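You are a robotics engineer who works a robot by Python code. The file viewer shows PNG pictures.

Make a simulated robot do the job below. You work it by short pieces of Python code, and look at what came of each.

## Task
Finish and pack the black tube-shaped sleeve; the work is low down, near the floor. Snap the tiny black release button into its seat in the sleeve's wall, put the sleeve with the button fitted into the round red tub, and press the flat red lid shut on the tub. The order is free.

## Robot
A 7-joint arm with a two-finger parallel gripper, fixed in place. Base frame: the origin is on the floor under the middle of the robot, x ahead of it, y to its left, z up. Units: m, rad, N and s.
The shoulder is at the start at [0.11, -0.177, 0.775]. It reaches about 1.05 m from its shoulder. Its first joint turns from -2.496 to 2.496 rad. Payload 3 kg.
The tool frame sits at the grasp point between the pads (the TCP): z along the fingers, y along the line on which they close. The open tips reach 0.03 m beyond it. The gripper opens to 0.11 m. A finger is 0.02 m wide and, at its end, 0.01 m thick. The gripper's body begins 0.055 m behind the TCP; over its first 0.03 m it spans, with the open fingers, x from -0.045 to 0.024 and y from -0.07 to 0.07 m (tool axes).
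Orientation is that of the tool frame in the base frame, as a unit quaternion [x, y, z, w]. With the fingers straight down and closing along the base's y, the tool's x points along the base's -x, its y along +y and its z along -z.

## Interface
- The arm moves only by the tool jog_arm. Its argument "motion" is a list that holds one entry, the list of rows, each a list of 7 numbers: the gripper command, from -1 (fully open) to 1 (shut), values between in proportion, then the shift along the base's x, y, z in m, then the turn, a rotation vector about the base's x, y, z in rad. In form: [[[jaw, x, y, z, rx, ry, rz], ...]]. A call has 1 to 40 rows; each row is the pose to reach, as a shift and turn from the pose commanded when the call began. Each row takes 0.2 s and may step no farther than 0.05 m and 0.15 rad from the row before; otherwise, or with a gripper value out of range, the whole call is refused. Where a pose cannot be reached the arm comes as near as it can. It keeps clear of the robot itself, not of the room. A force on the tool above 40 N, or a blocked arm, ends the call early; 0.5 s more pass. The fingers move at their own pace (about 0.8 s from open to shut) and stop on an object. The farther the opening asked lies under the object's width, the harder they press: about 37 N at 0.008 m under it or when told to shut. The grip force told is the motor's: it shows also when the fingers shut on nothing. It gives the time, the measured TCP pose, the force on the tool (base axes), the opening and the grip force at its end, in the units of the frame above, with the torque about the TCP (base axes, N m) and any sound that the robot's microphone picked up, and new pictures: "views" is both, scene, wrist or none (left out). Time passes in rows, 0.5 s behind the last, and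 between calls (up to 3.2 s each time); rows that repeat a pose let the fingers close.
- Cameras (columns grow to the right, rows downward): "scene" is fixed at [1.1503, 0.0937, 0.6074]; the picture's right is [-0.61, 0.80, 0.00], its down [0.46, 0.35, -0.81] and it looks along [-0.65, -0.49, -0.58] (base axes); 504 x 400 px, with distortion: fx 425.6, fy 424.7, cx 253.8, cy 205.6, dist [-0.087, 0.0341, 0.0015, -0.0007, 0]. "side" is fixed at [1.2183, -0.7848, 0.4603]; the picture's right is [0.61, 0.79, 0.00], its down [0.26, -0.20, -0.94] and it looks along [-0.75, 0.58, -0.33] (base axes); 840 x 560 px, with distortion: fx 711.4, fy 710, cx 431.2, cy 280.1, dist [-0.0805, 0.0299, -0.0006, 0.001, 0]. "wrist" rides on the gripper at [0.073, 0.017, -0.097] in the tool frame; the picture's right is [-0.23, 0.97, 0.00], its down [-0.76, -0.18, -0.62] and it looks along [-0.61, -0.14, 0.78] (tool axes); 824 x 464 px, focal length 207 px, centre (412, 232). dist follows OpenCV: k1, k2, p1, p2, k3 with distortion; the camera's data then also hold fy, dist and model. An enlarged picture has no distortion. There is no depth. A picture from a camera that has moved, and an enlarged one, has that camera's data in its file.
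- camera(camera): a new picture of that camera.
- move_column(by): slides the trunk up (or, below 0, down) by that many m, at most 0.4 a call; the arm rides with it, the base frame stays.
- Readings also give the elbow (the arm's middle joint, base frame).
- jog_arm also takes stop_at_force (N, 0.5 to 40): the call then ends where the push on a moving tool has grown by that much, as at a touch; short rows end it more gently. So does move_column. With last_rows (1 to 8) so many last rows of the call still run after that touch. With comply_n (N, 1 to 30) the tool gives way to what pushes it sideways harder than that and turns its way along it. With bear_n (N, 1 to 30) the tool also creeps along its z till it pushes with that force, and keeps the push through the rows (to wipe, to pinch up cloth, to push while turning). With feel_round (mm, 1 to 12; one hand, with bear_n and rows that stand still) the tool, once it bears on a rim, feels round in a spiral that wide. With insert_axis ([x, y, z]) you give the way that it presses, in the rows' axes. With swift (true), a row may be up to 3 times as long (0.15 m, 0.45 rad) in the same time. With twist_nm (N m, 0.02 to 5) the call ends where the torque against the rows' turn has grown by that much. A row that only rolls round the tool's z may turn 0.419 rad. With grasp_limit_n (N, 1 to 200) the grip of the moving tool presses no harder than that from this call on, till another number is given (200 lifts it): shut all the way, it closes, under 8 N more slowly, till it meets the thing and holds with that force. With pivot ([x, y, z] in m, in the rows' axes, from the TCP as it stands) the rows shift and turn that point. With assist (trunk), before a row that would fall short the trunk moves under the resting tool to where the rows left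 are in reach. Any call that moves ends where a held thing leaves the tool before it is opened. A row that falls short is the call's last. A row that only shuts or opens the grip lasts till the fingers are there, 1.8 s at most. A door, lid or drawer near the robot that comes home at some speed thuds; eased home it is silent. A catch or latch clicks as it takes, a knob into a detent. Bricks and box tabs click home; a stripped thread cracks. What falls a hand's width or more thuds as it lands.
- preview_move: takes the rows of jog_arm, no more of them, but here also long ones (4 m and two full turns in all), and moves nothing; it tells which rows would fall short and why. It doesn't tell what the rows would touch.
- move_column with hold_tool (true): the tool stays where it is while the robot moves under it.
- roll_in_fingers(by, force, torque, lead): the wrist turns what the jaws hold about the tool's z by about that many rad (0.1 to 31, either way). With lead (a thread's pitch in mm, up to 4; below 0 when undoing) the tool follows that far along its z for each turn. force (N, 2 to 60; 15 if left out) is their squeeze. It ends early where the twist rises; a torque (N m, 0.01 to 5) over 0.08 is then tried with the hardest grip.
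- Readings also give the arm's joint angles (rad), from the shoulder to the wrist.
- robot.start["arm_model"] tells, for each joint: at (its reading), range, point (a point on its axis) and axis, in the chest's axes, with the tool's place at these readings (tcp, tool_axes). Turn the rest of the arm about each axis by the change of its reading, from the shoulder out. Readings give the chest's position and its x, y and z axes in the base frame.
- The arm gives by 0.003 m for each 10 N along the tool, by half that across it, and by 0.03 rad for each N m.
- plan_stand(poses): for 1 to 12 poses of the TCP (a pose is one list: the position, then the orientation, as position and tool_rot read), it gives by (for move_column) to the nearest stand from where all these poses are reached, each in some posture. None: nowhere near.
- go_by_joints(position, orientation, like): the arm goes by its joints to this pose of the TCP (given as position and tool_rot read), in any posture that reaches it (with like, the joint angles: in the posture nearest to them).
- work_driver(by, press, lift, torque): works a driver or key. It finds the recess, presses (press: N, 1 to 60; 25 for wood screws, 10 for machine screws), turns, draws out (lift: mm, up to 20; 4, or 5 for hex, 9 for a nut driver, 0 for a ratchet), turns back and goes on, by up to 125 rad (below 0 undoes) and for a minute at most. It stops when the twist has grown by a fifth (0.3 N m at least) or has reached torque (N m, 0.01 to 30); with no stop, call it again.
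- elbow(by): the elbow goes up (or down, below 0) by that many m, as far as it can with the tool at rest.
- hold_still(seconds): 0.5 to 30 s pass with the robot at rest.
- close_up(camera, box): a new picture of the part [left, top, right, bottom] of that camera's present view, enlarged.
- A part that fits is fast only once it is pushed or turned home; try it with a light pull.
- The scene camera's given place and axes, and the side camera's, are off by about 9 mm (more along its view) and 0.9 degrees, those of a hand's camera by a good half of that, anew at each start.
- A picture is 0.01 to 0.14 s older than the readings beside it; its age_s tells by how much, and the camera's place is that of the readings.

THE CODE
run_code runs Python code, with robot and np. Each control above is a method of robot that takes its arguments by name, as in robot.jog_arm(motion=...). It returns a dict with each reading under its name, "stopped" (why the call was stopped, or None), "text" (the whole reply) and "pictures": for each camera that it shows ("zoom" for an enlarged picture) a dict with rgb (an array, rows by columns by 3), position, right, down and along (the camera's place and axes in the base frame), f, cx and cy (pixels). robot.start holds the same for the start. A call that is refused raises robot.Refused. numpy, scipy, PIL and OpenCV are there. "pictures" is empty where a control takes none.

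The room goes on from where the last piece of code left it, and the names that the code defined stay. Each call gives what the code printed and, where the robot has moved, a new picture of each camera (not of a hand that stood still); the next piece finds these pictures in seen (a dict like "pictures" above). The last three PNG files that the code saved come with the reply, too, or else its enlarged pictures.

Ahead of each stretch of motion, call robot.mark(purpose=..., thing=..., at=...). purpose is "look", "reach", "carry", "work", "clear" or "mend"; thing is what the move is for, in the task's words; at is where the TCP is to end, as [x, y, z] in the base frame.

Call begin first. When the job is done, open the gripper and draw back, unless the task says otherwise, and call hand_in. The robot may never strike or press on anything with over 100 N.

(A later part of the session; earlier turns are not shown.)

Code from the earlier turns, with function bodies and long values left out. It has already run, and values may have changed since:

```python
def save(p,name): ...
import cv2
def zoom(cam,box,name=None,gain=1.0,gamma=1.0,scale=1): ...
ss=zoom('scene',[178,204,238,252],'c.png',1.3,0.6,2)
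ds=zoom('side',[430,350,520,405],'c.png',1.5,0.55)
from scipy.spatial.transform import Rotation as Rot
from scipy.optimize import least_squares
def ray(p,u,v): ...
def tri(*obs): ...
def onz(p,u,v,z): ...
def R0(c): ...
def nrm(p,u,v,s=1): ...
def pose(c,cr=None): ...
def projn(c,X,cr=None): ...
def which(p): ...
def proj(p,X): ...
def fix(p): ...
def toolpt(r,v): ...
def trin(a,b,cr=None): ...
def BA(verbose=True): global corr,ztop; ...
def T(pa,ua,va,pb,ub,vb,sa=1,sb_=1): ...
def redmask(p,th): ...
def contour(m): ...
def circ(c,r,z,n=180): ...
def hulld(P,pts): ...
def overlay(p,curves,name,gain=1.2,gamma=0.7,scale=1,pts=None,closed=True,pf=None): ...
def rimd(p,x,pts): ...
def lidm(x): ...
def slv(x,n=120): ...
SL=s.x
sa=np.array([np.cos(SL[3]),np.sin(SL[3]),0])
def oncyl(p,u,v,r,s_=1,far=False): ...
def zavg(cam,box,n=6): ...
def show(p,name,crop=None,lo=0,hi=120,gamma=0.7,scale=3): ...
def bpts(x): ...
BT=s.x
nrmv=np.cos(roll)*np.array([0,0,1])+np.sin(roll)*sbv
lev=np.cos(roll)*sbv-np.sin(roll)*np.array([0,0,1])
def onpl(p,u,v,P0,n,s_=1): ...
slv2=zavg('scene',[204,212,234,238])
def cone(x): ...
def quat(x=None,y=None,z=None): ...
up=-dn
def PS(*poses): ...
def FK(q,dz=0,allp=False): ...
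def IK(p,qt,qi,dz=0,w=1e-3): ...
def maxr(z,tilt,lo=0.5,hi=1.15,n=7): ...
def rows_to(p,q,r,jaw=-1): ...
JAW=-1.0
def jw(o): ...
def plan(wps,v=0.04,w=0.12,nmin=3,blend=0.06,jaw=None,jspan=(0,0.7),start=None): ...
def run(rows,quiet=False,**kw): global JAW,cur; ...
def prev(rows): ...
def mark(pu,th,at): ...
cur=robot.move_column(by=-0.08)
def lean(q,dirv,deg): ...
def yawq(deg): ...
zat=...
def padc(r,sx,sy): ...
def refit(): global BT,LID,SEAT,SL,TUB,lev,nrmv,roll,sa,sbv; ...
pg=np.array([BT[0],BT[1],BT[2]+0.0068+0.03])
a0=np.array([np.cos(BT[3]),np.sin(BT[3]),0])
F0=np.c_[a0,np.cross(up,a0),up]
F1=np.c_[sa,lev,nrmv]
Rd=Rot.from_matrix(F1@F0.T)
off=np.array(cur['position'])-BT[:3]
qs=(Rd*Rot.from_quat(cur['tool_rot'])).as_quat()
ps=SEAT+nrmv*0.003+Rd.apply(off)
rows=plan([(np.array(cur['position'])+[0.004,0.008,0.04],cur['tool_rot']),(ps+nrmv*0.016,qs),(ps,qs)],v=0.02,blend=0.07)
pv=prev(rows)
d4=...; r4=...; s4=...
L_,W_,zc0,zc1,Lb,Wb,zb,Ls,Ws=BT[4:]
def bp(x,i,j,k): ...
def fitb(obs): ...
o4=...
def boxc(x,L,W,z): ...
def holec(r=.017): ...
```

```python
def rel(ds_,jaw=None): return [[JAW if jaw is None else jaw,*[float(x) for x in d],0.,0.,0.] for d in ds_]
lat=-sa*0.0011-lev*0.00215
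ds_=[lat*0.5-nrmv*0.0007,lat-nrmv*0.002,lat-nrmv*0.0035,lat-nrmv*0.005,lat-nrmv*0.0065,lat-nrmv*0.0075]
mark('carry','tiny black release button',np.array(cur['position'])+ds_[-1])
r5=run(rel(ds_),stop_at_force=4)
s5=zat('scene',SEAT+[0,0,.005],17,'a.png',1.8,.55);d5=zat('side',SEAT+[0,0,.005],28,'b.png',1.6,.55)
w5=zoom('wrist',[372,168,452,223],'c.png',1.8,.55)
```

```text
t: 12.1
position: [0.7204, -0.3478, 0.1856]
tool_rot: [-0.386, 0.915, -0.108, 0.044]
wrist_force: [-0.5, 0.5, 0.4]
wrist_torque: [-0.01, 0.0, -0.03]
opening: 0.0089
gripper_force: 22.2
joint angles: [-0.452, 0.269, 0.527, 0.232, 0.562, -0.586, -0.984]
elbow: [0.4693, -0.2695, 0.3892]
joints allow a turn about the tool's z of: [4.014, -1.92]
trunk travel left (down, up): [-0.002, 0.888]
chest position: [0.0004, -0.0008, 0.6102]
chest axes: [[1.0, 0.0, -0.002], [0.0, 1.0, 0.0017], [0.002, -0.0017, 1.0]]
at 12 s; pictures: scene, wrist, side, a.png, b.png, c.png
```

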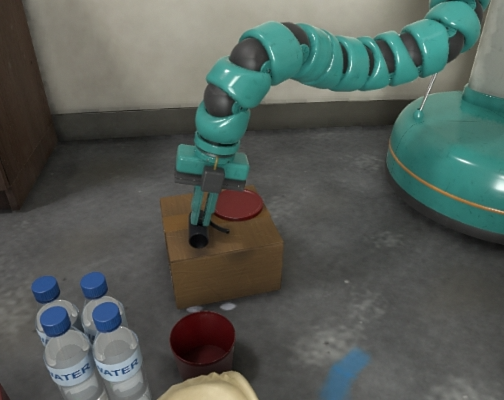

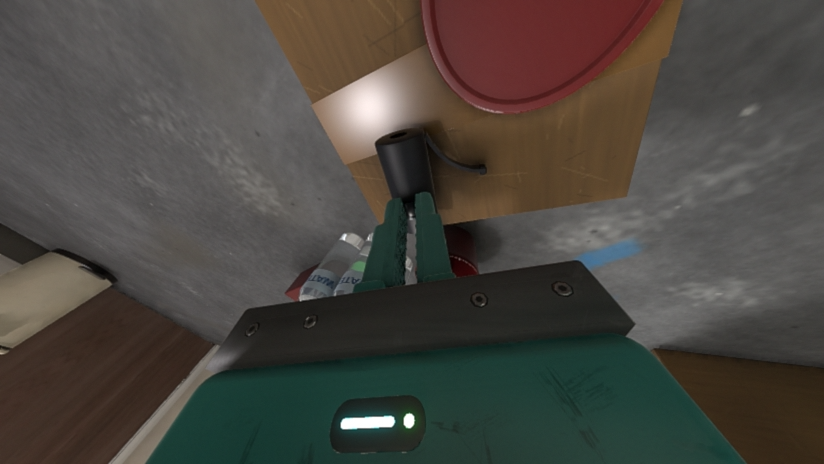

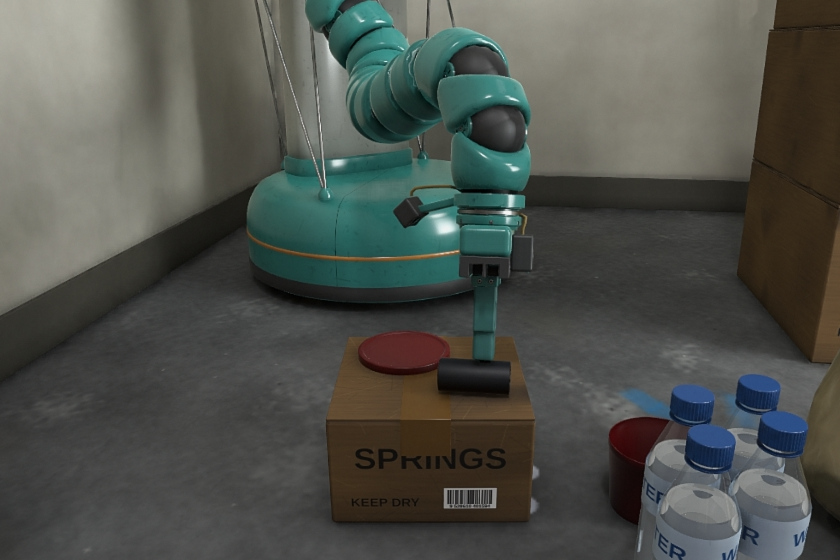

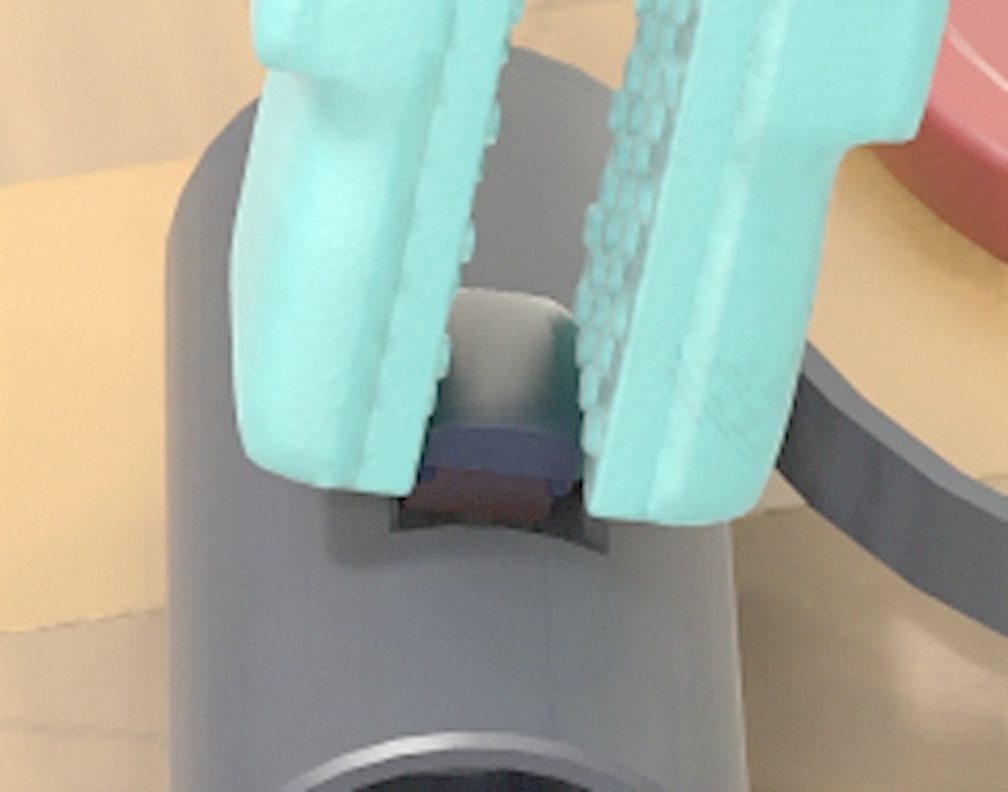

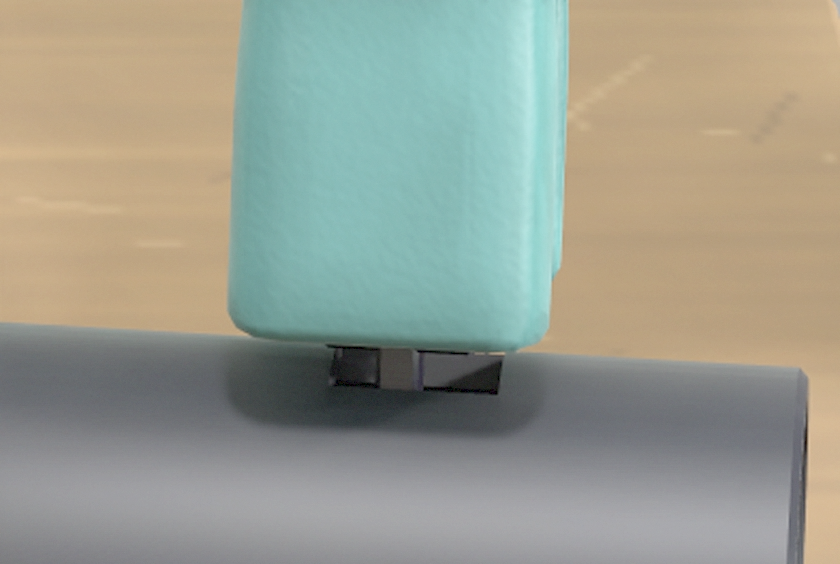

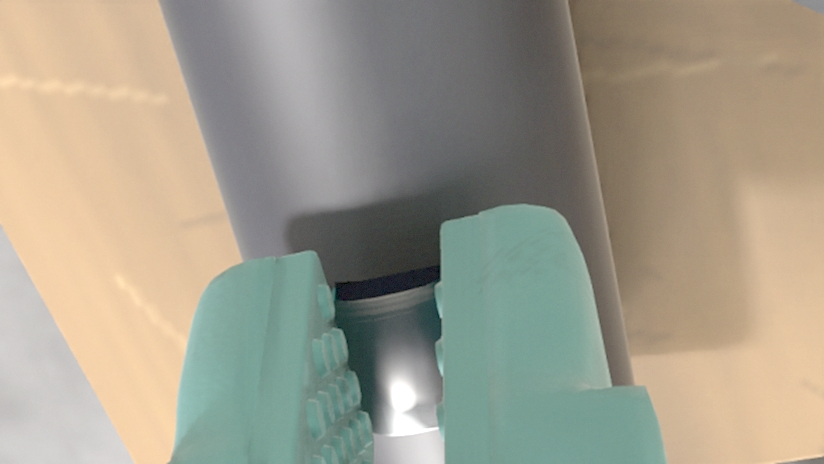

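```python
o5=fitb([(d5,(-Lb,-Wb,zb),(324,344)),(d5,(Lb,-Wb,zb),(474,353)),(d5,(-Ls,-Ws,zb),(378,347)),(d5,(Ls,-Ws,zb),(420,350)),
(s5,(Ls,-Ws,0),(401,508)),(s5,(Ls,Ws,0),(549,522)),(s5,(L_,W_,zc0),(578,482)),(s5,(L_,-W_,zc0),(421,467))])
print(F1.T@(np.array(r5['position'])-r4['position'])*1000,(o5-o4)*1000)
d5a=zavg('side',[470,350,498,369]);s5a=zavg('scene',[192,214,210,228])
show(d5a,'a.png',crop=(280,200,560,360),hi=70,scale=4);show(s5a,'b.png',crop=(160,150,340,290),hi=70,scale=5)
```

```text
offset a,lev,n mm [-1.2083 -1.174  -3.3247] [-0.3 -0.6 -0.4 -0.9 -1.3 -0.3  0.3 -0.8 -1.4 -0.2  3.2  2.1  1.3  1.9 -3.8 -0.6]
[-2.2925 -2.7311 -7.9558] [-2.2822 -3.2319 -8.0573]
at 12 s; pictures: a.png, b.png
```

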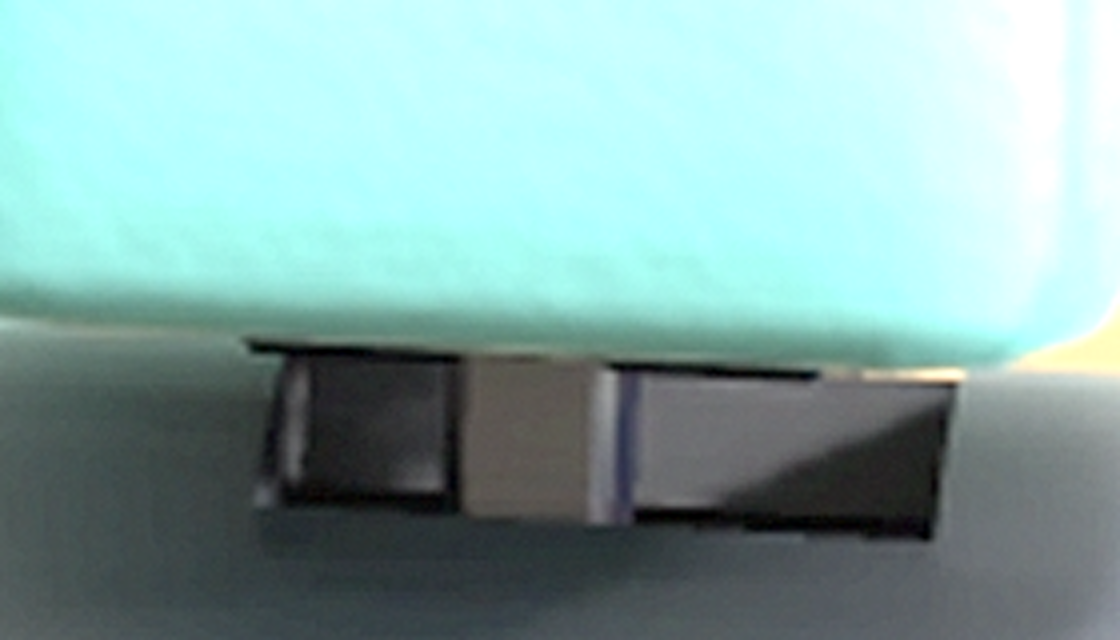

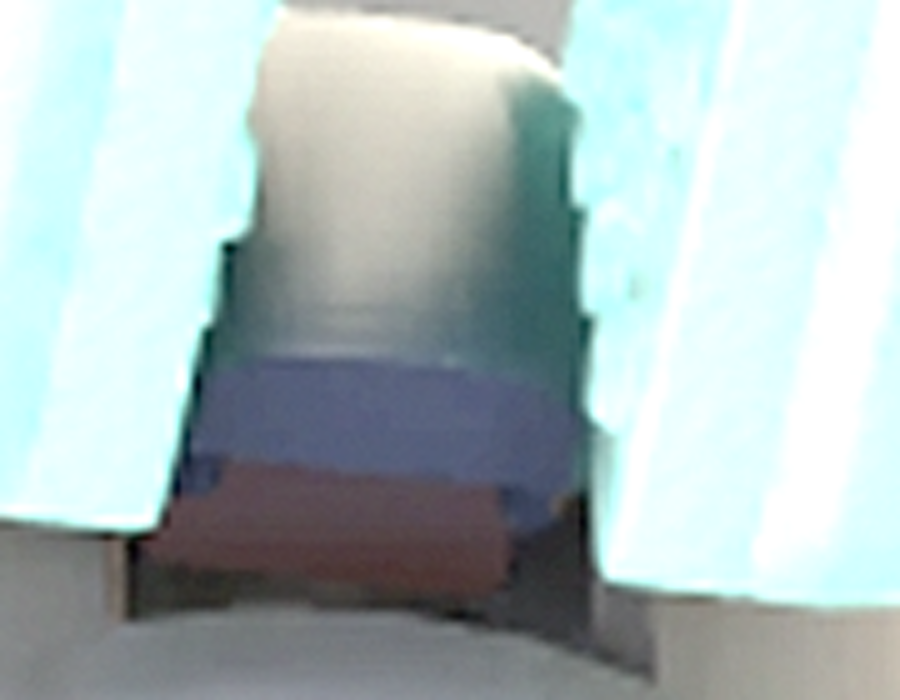

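```python
d=sa*0.0011+lev*0.0008-nrmv*0.0006
mark('carry','tiny black release button',np.array(cur['position'])+d)
r6=run(rel([d*.5,d]),stop_at_force=4)
s6=zat('scene',SEAT+[0,0,.005],17,'a.png',1.8,.55);d6=zat('side',SEAT+[0,0,.005],28,'b.png',1.6,.55)
show(d6,'c.png',crop=(280,280,560,440),hi=70,scale=4)
```

```text
t: 12.8
position: [0.7217, -0.3472, 0.1839]
tool_rot: [-0.386, 0.915, -0.107, 0.044]
wrist_force: [0.2, -0.8, -0.7]
wrist_torque: [0.0, 0.01, 0.03]
opening: 0.0089
gripper_force: 22.4
joint angles: [-0.452, 0.271, 0.525, 0.23, 0.559, -0.585, -0.984]
elbow: [0.4679, -0.2665, 0.389]
joints allow a turn about the tool's z of: [4.014, -1.92]
trunk travel left (down, up): [-0.002, 0.888]
chest position: [0.0004, -0.0007, 0.6102]
chest axes: [[1.0, 0.0, -0.002], [0.0, 1.0, 0.0017], [0.002, -0.0017, 1.0]]
at 13 s; pictures: scene, wrist, side, a.png, b.png, c.png
```

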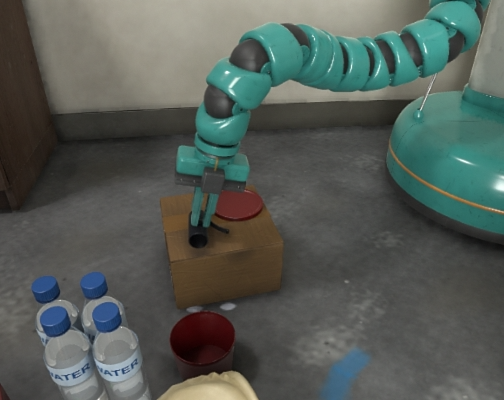

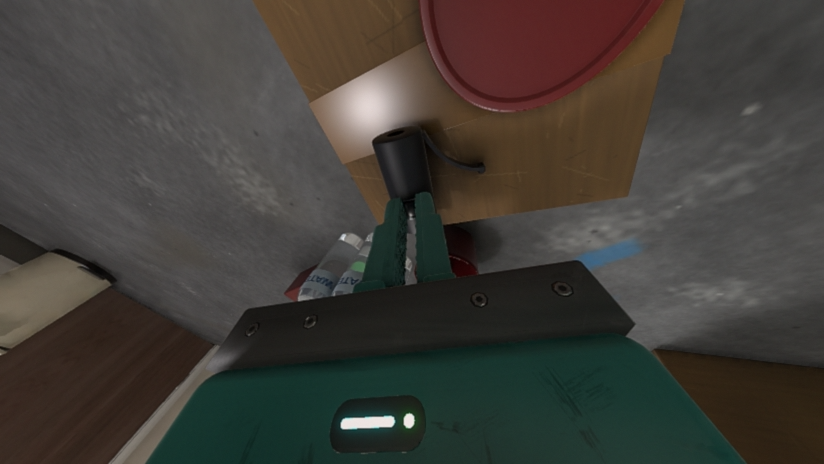

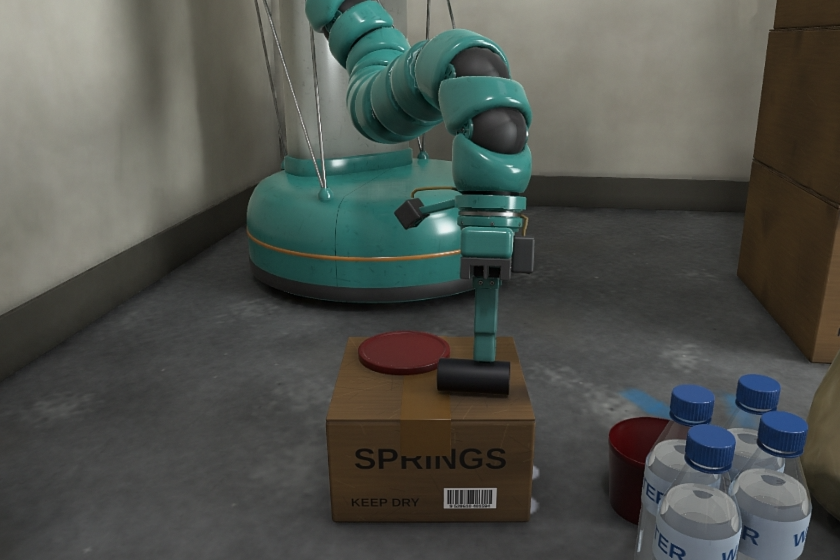

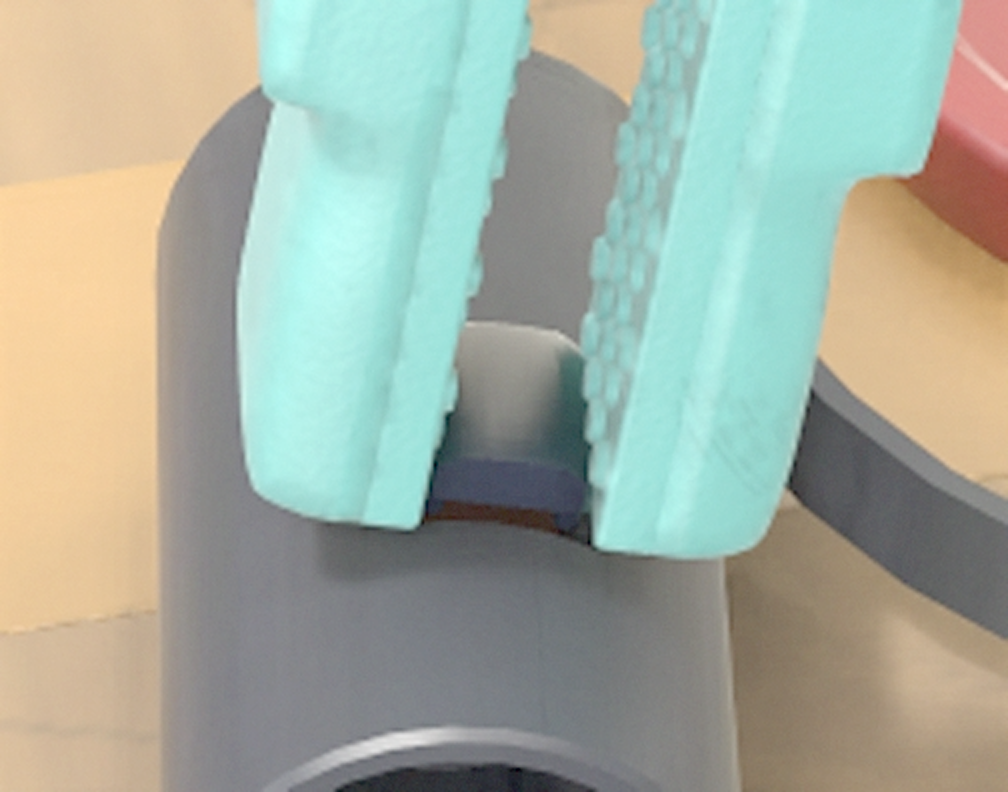

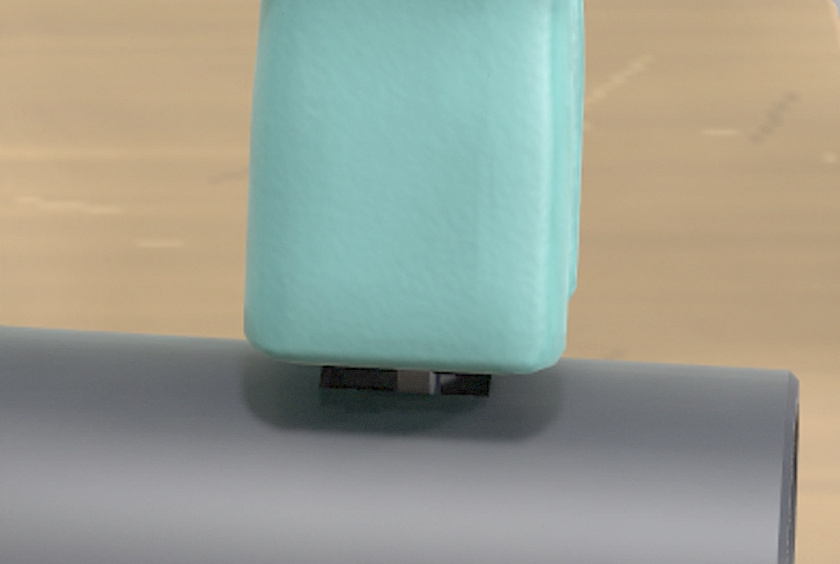

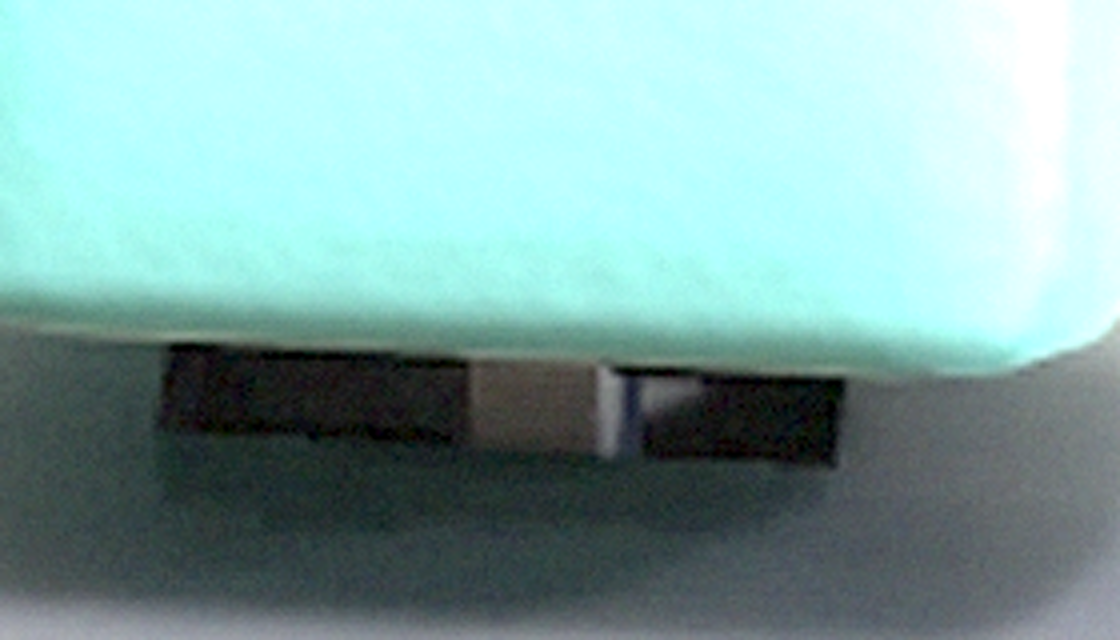

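```python
d6a=zavg('side',[470,350,498,369]);s6a=zavg('scene',[192,214,210,228])
show(d6a,'a.png',crop=(280,200,560,360),hi=50,scale=4);show(s6a,'b.png',crop=(160,150,340,290),hi=60,scale=5)
ss6=zoom('scene',[178,204,238,252]);ds6=zoom('side',[430,350,520,405])
def shift(pa,pb,box):
    A=np.asarray(pa['rgb'],np.float32).mean(2);B=np.asarray(pb['rgb'],np.float32).mean(2);x0,y0,x1,y1=box;m=25
    r=cv2.matchTemplate(B[y0-m:y1+m,x0-m:x1+m],A[y0:y1,x0:x1],cv2.TM_CCOEFF_NORMED);r=cv2.resize(r,None,fx=8,fy=8,interpolation=cv2.INTER_CUBIC);_,mx,_,l=cv2.minMaxLoc(r);return (np.array(l)+.5)/8-.5-m,round(mx,3)
print('scene front',shift(ss,ss6,(85,290,270,370)),'lever tip',shift(ss,ss6,(385,195,440,255)))
print('side left',shift(ds,ds6,(55,280,130,420)),'side right',shift(ds,ds6,(700,280,780,460)))
w6=zoom('wrist',[360,115,500,215],'c.png',1.8,.55)
```

```text
scene front (array([-2.6875, -1.5625]), 0.992) lever tip (array([-3.3125, -1.6875]), 0.962)
side left (array([-6.3125,  2.4375]), 0.998) side right (array([-5.9375,  2.3125]), 0.997)
at 13 s; pictures: a.png, b.png, c.png
```

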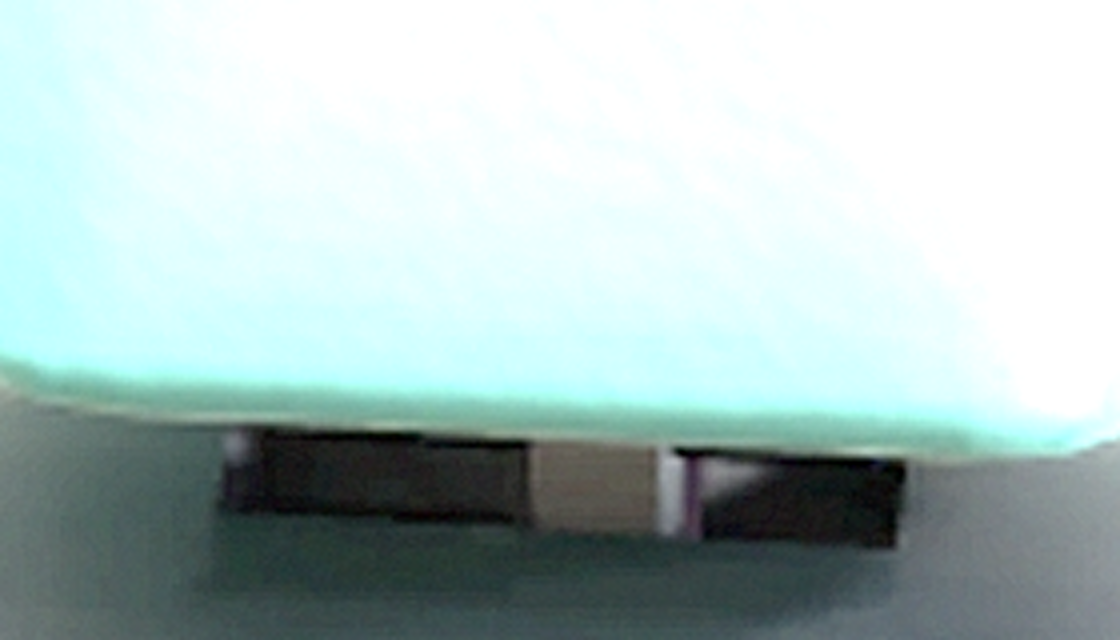

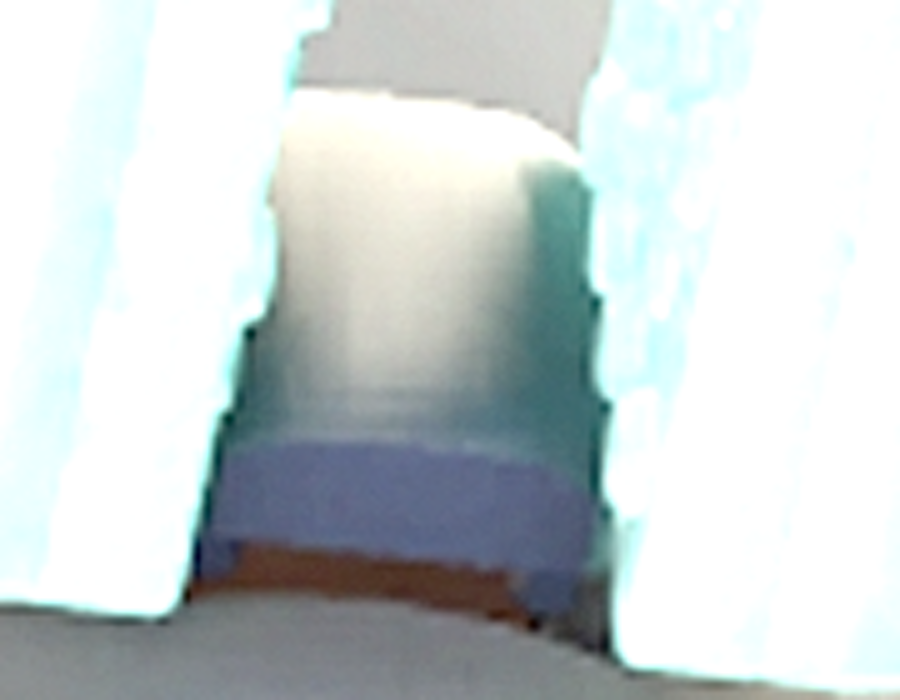

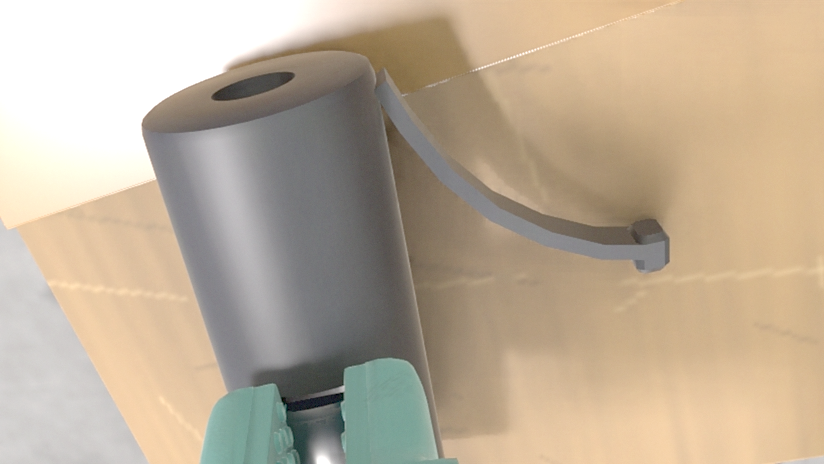

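```python
lat=-sa*0.0006-lev*0.0001
ds_=[lat-nrmv*0.0001,lat-nrmv*0.0005,lat-nrmv*0.001,lat-nrmv*0.0016,lat-nrmv*0.0022,lat-nrmv*0.0028,lat-nrmv*0.0032]
mark('work','tiny black release button',np.array(cur['position'])+ds_[-1])
r7=run(rel(ds_),stop_at_force=6)
s7=zat('scene',SEAT+[0,0,.005],17,'a.png',1.8,.55);d7=zat('side',SEAT+[0,0,.005],28,'b.png',1.6,.55)
w7=zoom('wrist',[372,168,452,223],'c.png',1.8,.55)
```

```text
t: 14.4
position: [0.7215, -0.3481, 0.1822]
tool_rot: [-0.386, 0.915, -0.108, 0.044]
wrist_force: [0.2, -0.2, 1.0]
wrist_torque: [0.0, 0.01, -0.01]
opening: 0.0089
gripper_force: 22.9
joint angles: [-0.45, 0.269, 0.524, 0.23, 0.557, -0.583, -0.986]
elbow: [0.466, -0.2693, 0.3858]
joints allow a turn about the tool's z of: [4.189, -1.92]
trunk travel left (down, up): [-0.002, 0.888]
chest position: [0.0004, -0.0007, 0.6102]
chest axes: [[1.0, 0.0, -0.0019], [0.0, 1.0, 0.0017], [0.0019, -0.0017, 1.0]]
heard: snap
at 14 s; pictures: scene, wrist, side, a.png, b.png, c.png
```

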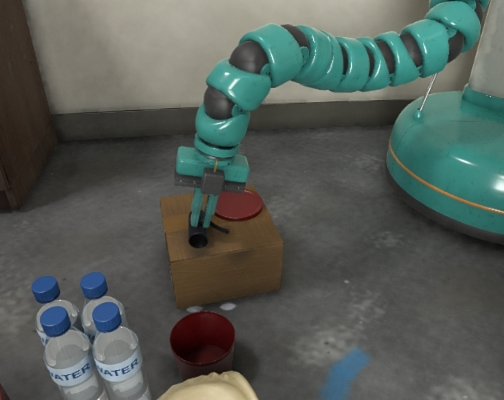

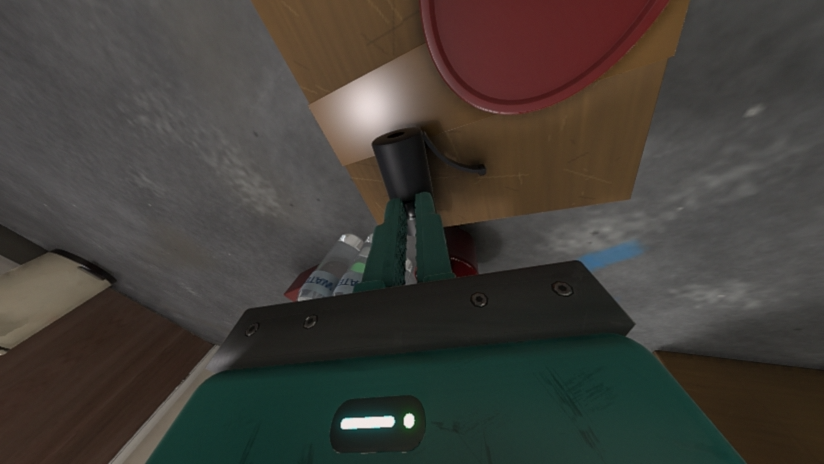

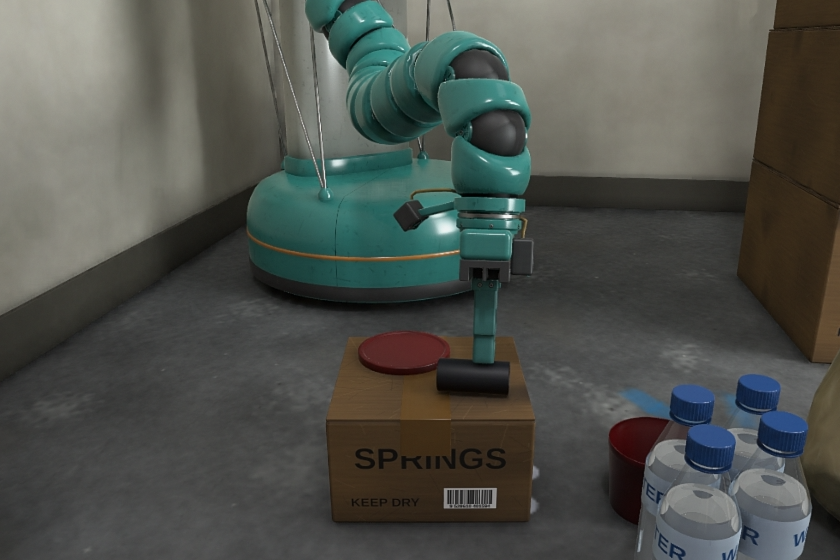

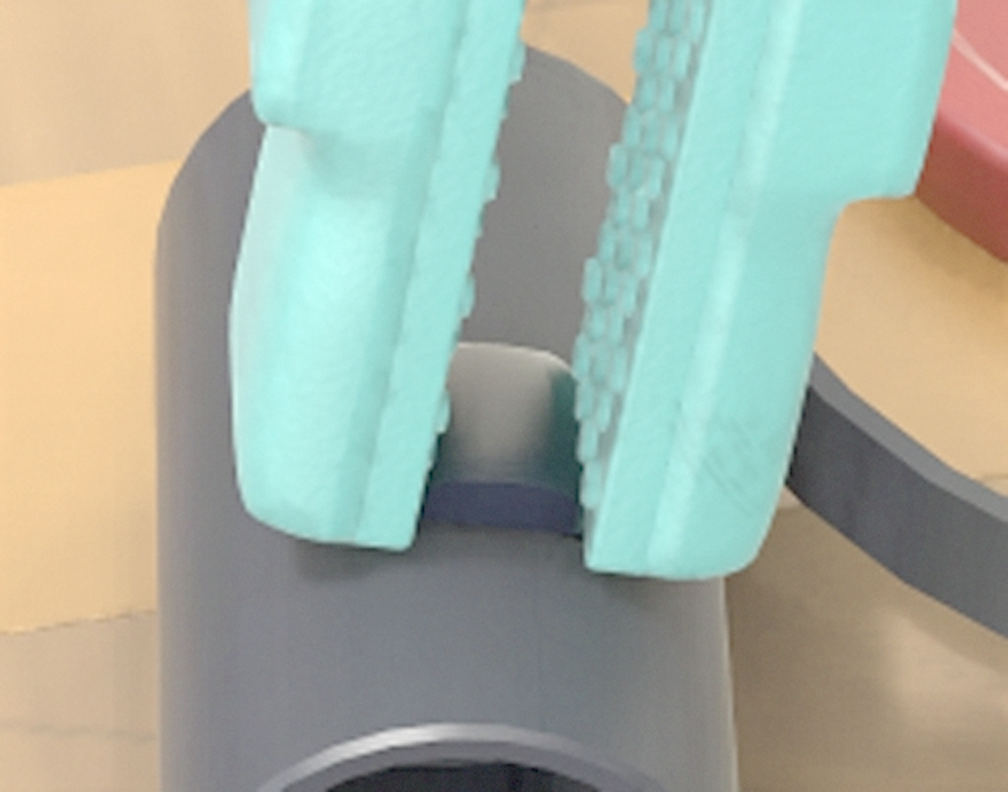

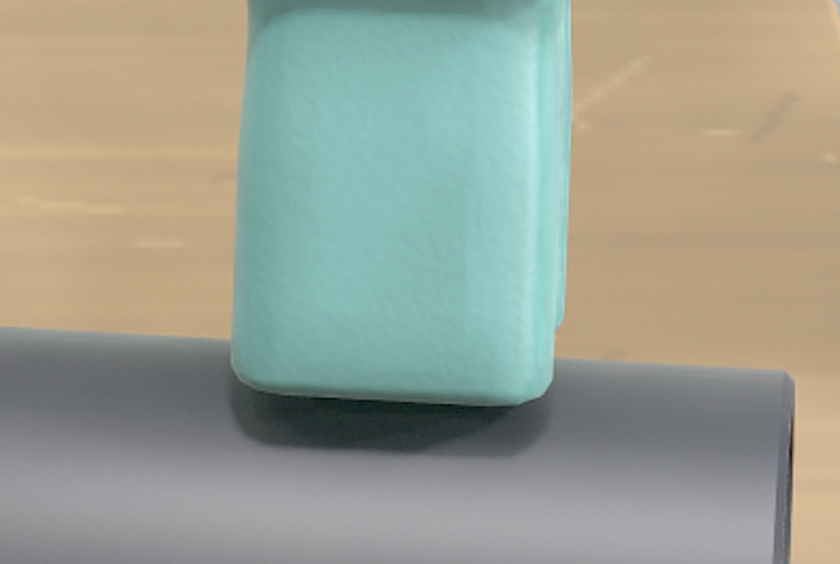

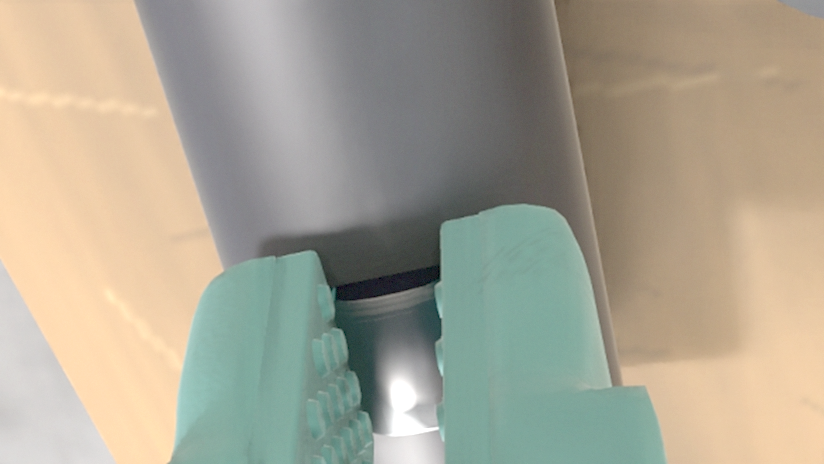

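```python
pd=-(nrmv+up)/np.linalg.norm(nrmv+up)
mark('work','tiny black release button',np.array(cur['position'])+pd*0.001)
r8=run(rel([pd*0.0008,pd*0.0016,pd*0.0023]),stop_at_force=12)
s8=zat('scene',SEAT+[0,0,.005],17,'a.png',1.8,.55)
mark('work','tiny black release button',np.array(cur['position'])+up*0.004)
r9=run(rel([-pd*0.0015,-pd*0.003,-pd*0.003+up*.002,-pd*0.003+up*0.0035]),stop_at_force=14)
ss9=zoom('scene',[178,204,238,252],'b.png',1.3,.6,2);ds9=zoom('side',[430,350,520,405],'c.png',1.3,.6)
print('scene front',shift(ss,ss9,(85,290,270,370)),'lever tip',shift(ss,ss9,(385,195,440,255)))
```

```text
t: 15.2
position: [0.7216, -0.3482, 0.1822]
tool_rot: [-0.386, 0.915, -0.108, 0.044]
wrist_force: [-1.2, 0.4, 5.2]
wrist_torque: [0.02, 0.02, 0.0]
opening: 0.0089
gripper_force: 22.9
joint angles: [-0.45, 0.269, 0.524, 0.229, 0.555, -0.583, -0.988]
elbow: [0.466, -0.2693, 0.3858]
joints allow a turn about the tool's z of: [4.189, -1.92]
trunk travel left (down, up): [-0.002, 0.888]
chest position: [0.0001, -0.0006, 0.6103]
chest axes: [[1.0, 0.0, -0.0015], [0.0, 1.0, 0.0014], [0.0015, -0.0014, 1.0]]
t: 16.4
position: [0.7207, -0.3479, 0.1857]
tool_rot: [-0.386, 0.915, -0.108, 0.044]
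wrist_force: [0.5, -0.9, 0.9]
wrist_torque: [-0.01, 0.01, -0.01]
opening: 0.0089
gripper_force: 22.9
joint angles: [-0.449, 0.271, 0.525, 0.232, 0.559, -0.588, -0.984]
elbow: [0.4679, -0.2687, 0.3877]
joints allow a turn about the tool's z of: [4.189, -1.92]
trunk travel left (down, up): [-0.002, 0.888]
chest position: [0.0004, -0.0007, 0.6102]
chest axes: [[1.0, 0.0, -0.002], [0.0, 1.0, 0.0017], [0.002, -0.0017, 1.0]]
scene front (array([ -5.1875, -17.6875]), 0.969) lever tip (array([ -4.4375, -17.5625]), 0.942)
at 16 s; pictures: scene, wrist, side, a.png, b.png, c.png
```

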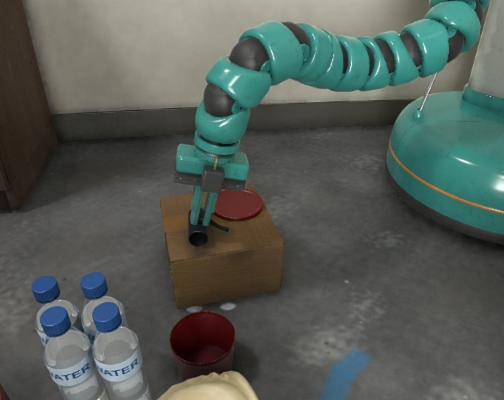

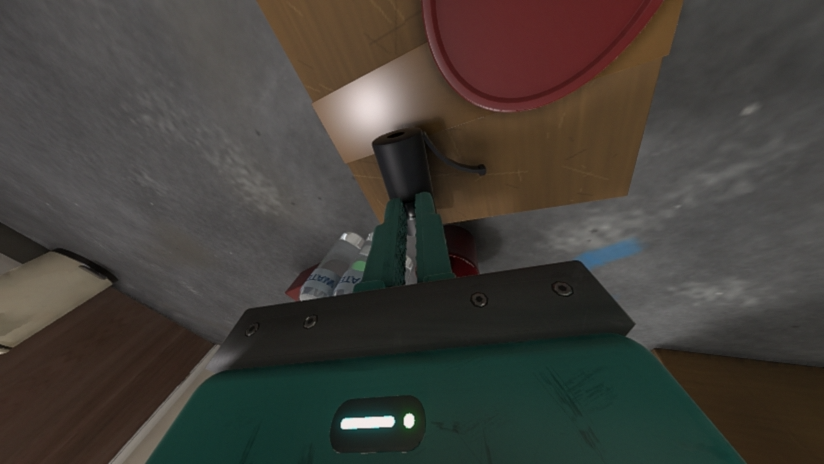

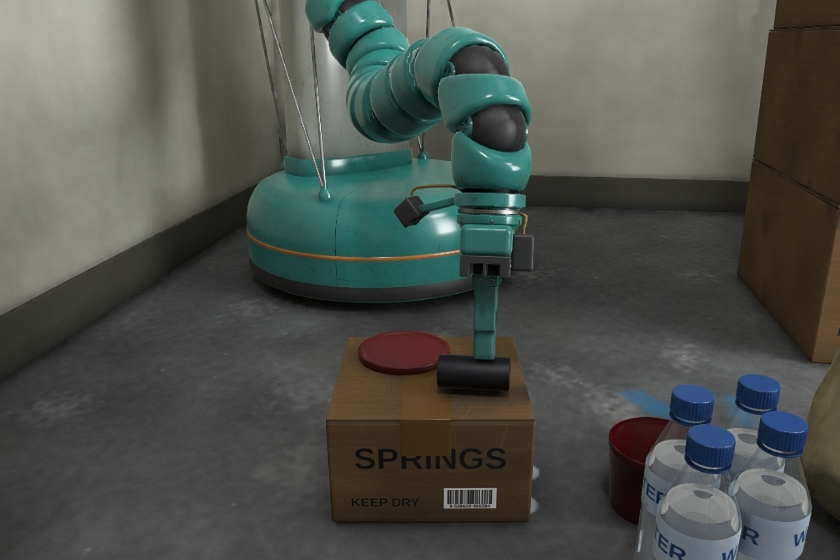

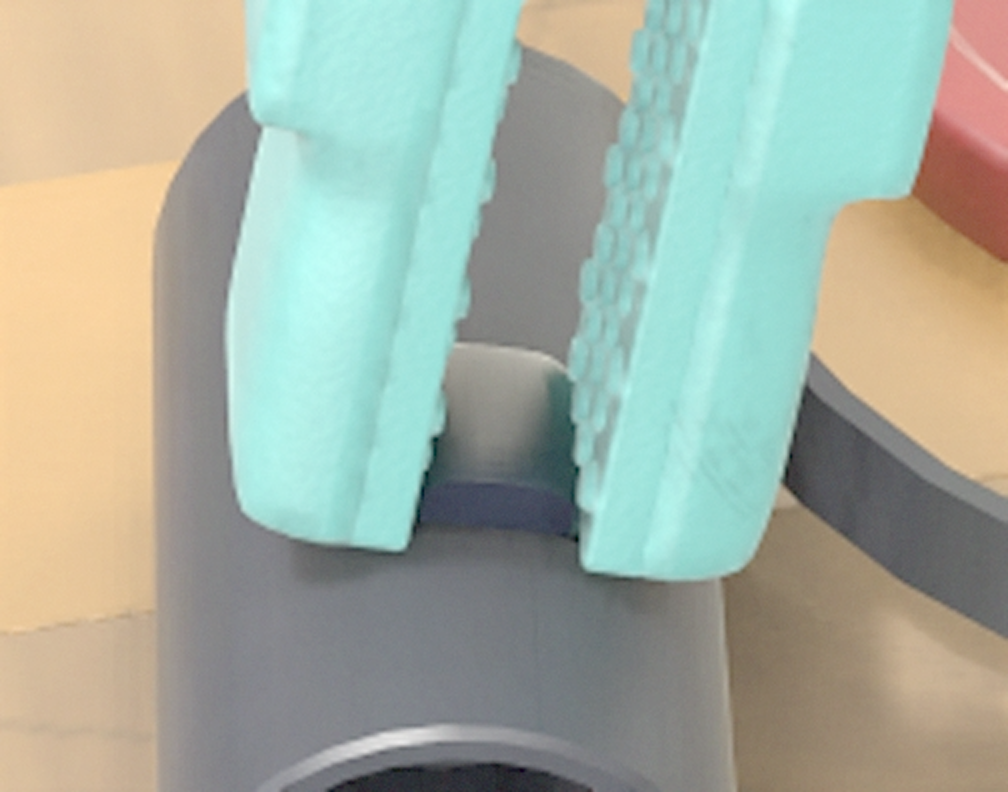

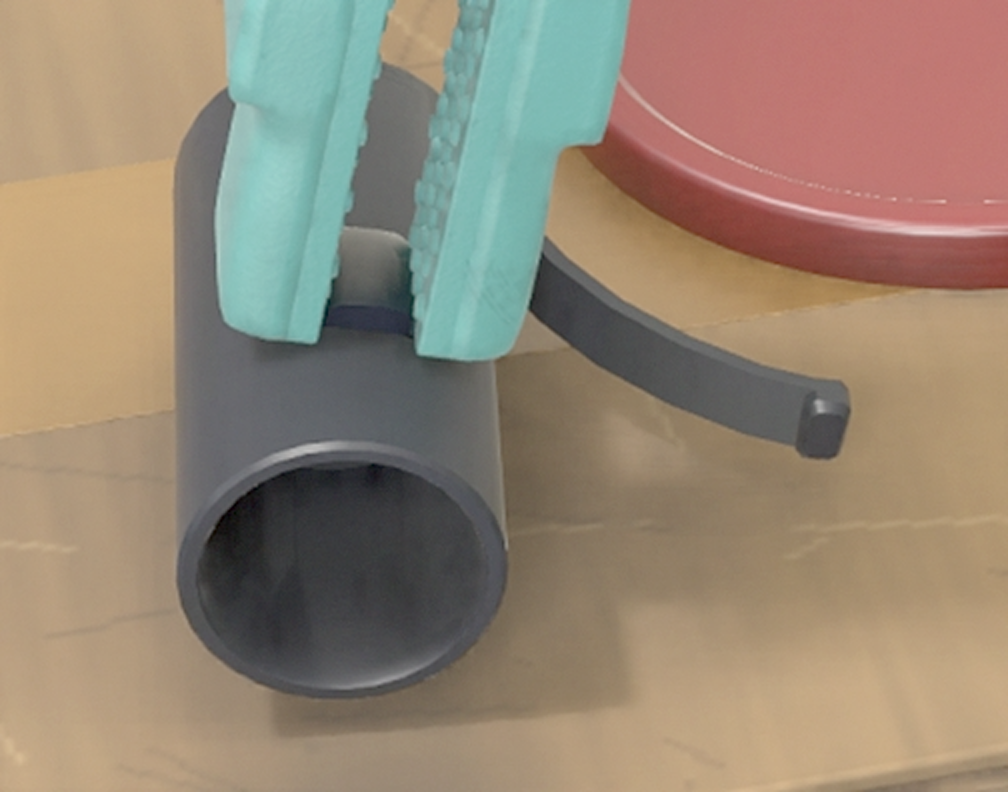

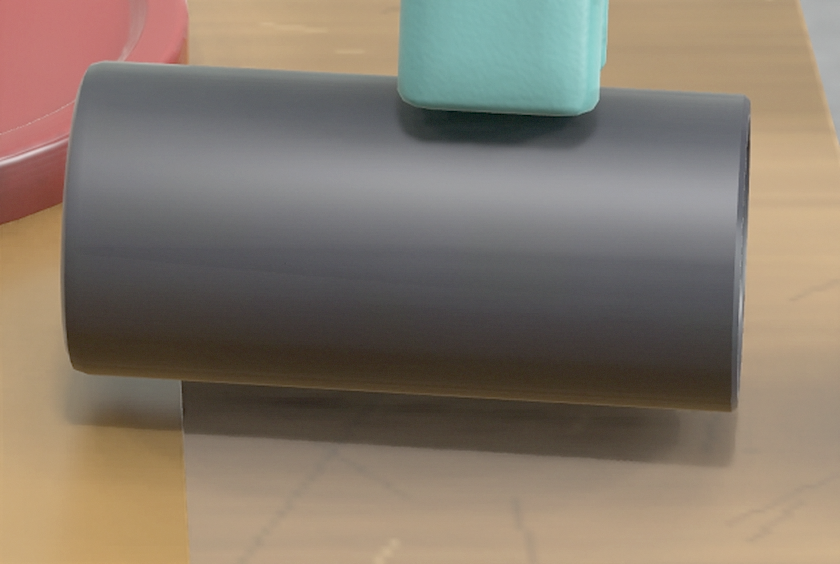

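```python
def insl(X): return F1.T@(X-SL[:3])*1000
for t_,b_ in [((285,312),(260,408)),((393,392),(367,488)),((515,462),(497,559)),((640,510),(622,610)),((738,540),(722,640))]:
    m=(np.array(t_)+b_)/2;print('+a face',insl(onpl(slv2,*m,SL[:3],nrmv,2)),insl(onpl(slv2,*t_,SL[:3]+nrmv*.004,nrmv,2)),insl(onpl(slv2,*b_,SL[:3]-nrmv*.004,nrmv,2)))
for uv in [(189,154),(232,222),(312,303),(418,378),(530,440),(650,487),(750,515),(805,522),(816,560),(800,566),(752,552)]:
    print('top',insl(onpl(slv2,*uv,SL[:3]+nrmv*.004,nrmv,2)))
tab=[(z,t,maxr(z,t,0.7,1.0,8)[0]) for z in (0.04,0.07,0.1,0.15) for t in (0,20,30,40,50)]
def rm(x,r,z,t): return np.hypot(r-x[0]*np.sin(np.radians(t))-x[1],z+x[0]*np.cos(np.radians(t))-x[2])-x[3]
s=least_squares(lambda x:[rm(x,r,z,t) for z,t,r in tab],[.22,.11,.5,.7]);RM=s.x;print(RM,np.abs(s.fun).max())
```

```text
+a face [-18.0919  23.8307  -0.    ] [-17.7901  23.8793   4.    ] [-18.3625  23.7759  -4.    ]
+a face [-10.9997  30.2405   0.    ] [-10.6969  30.2954   4.    ] [-11.2716  30.1789  -4.    ]
+a face [-5.163  37.8171  0.    ] [-4.8645 37.5942  4.    ] [-5.4297 38.0345 -4.    ]
+a face [-1.4944 45.4274  0.    ] [-1.3529 45.1904  4.    ] [-1.605  45.6589 -4.    ]
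+a face [ 0.4686 51.5125 -0.    ] [ 0.6164 51.1933  4.    ] [ 0.3518 51.8261 -4.    ]
top [-33.4934  18.5158   4.    ]
top [-26.6986  20.9513   4.    ]
top [-19.0576  25.6457   4.    ]
top [-12.4416  31.9672   4.    ]
top [-7.3002 38.6949  4.    ]
top [-3.8212 46.0006  4.    ]
top [-2.0732 52.1651  4.    ]
top [-1.9729 55.6287  4.    ]
top [ 1.7885 56.0028  4.    ]
top [ 2.5755 54.9295  4.    ]
top [ 1.6828 51.9871  4.    ]
[0.2314 0.1509 0.552  0.6593] 0.0011431001819324216
at 16 s; pictures: scene, wrist, side
```

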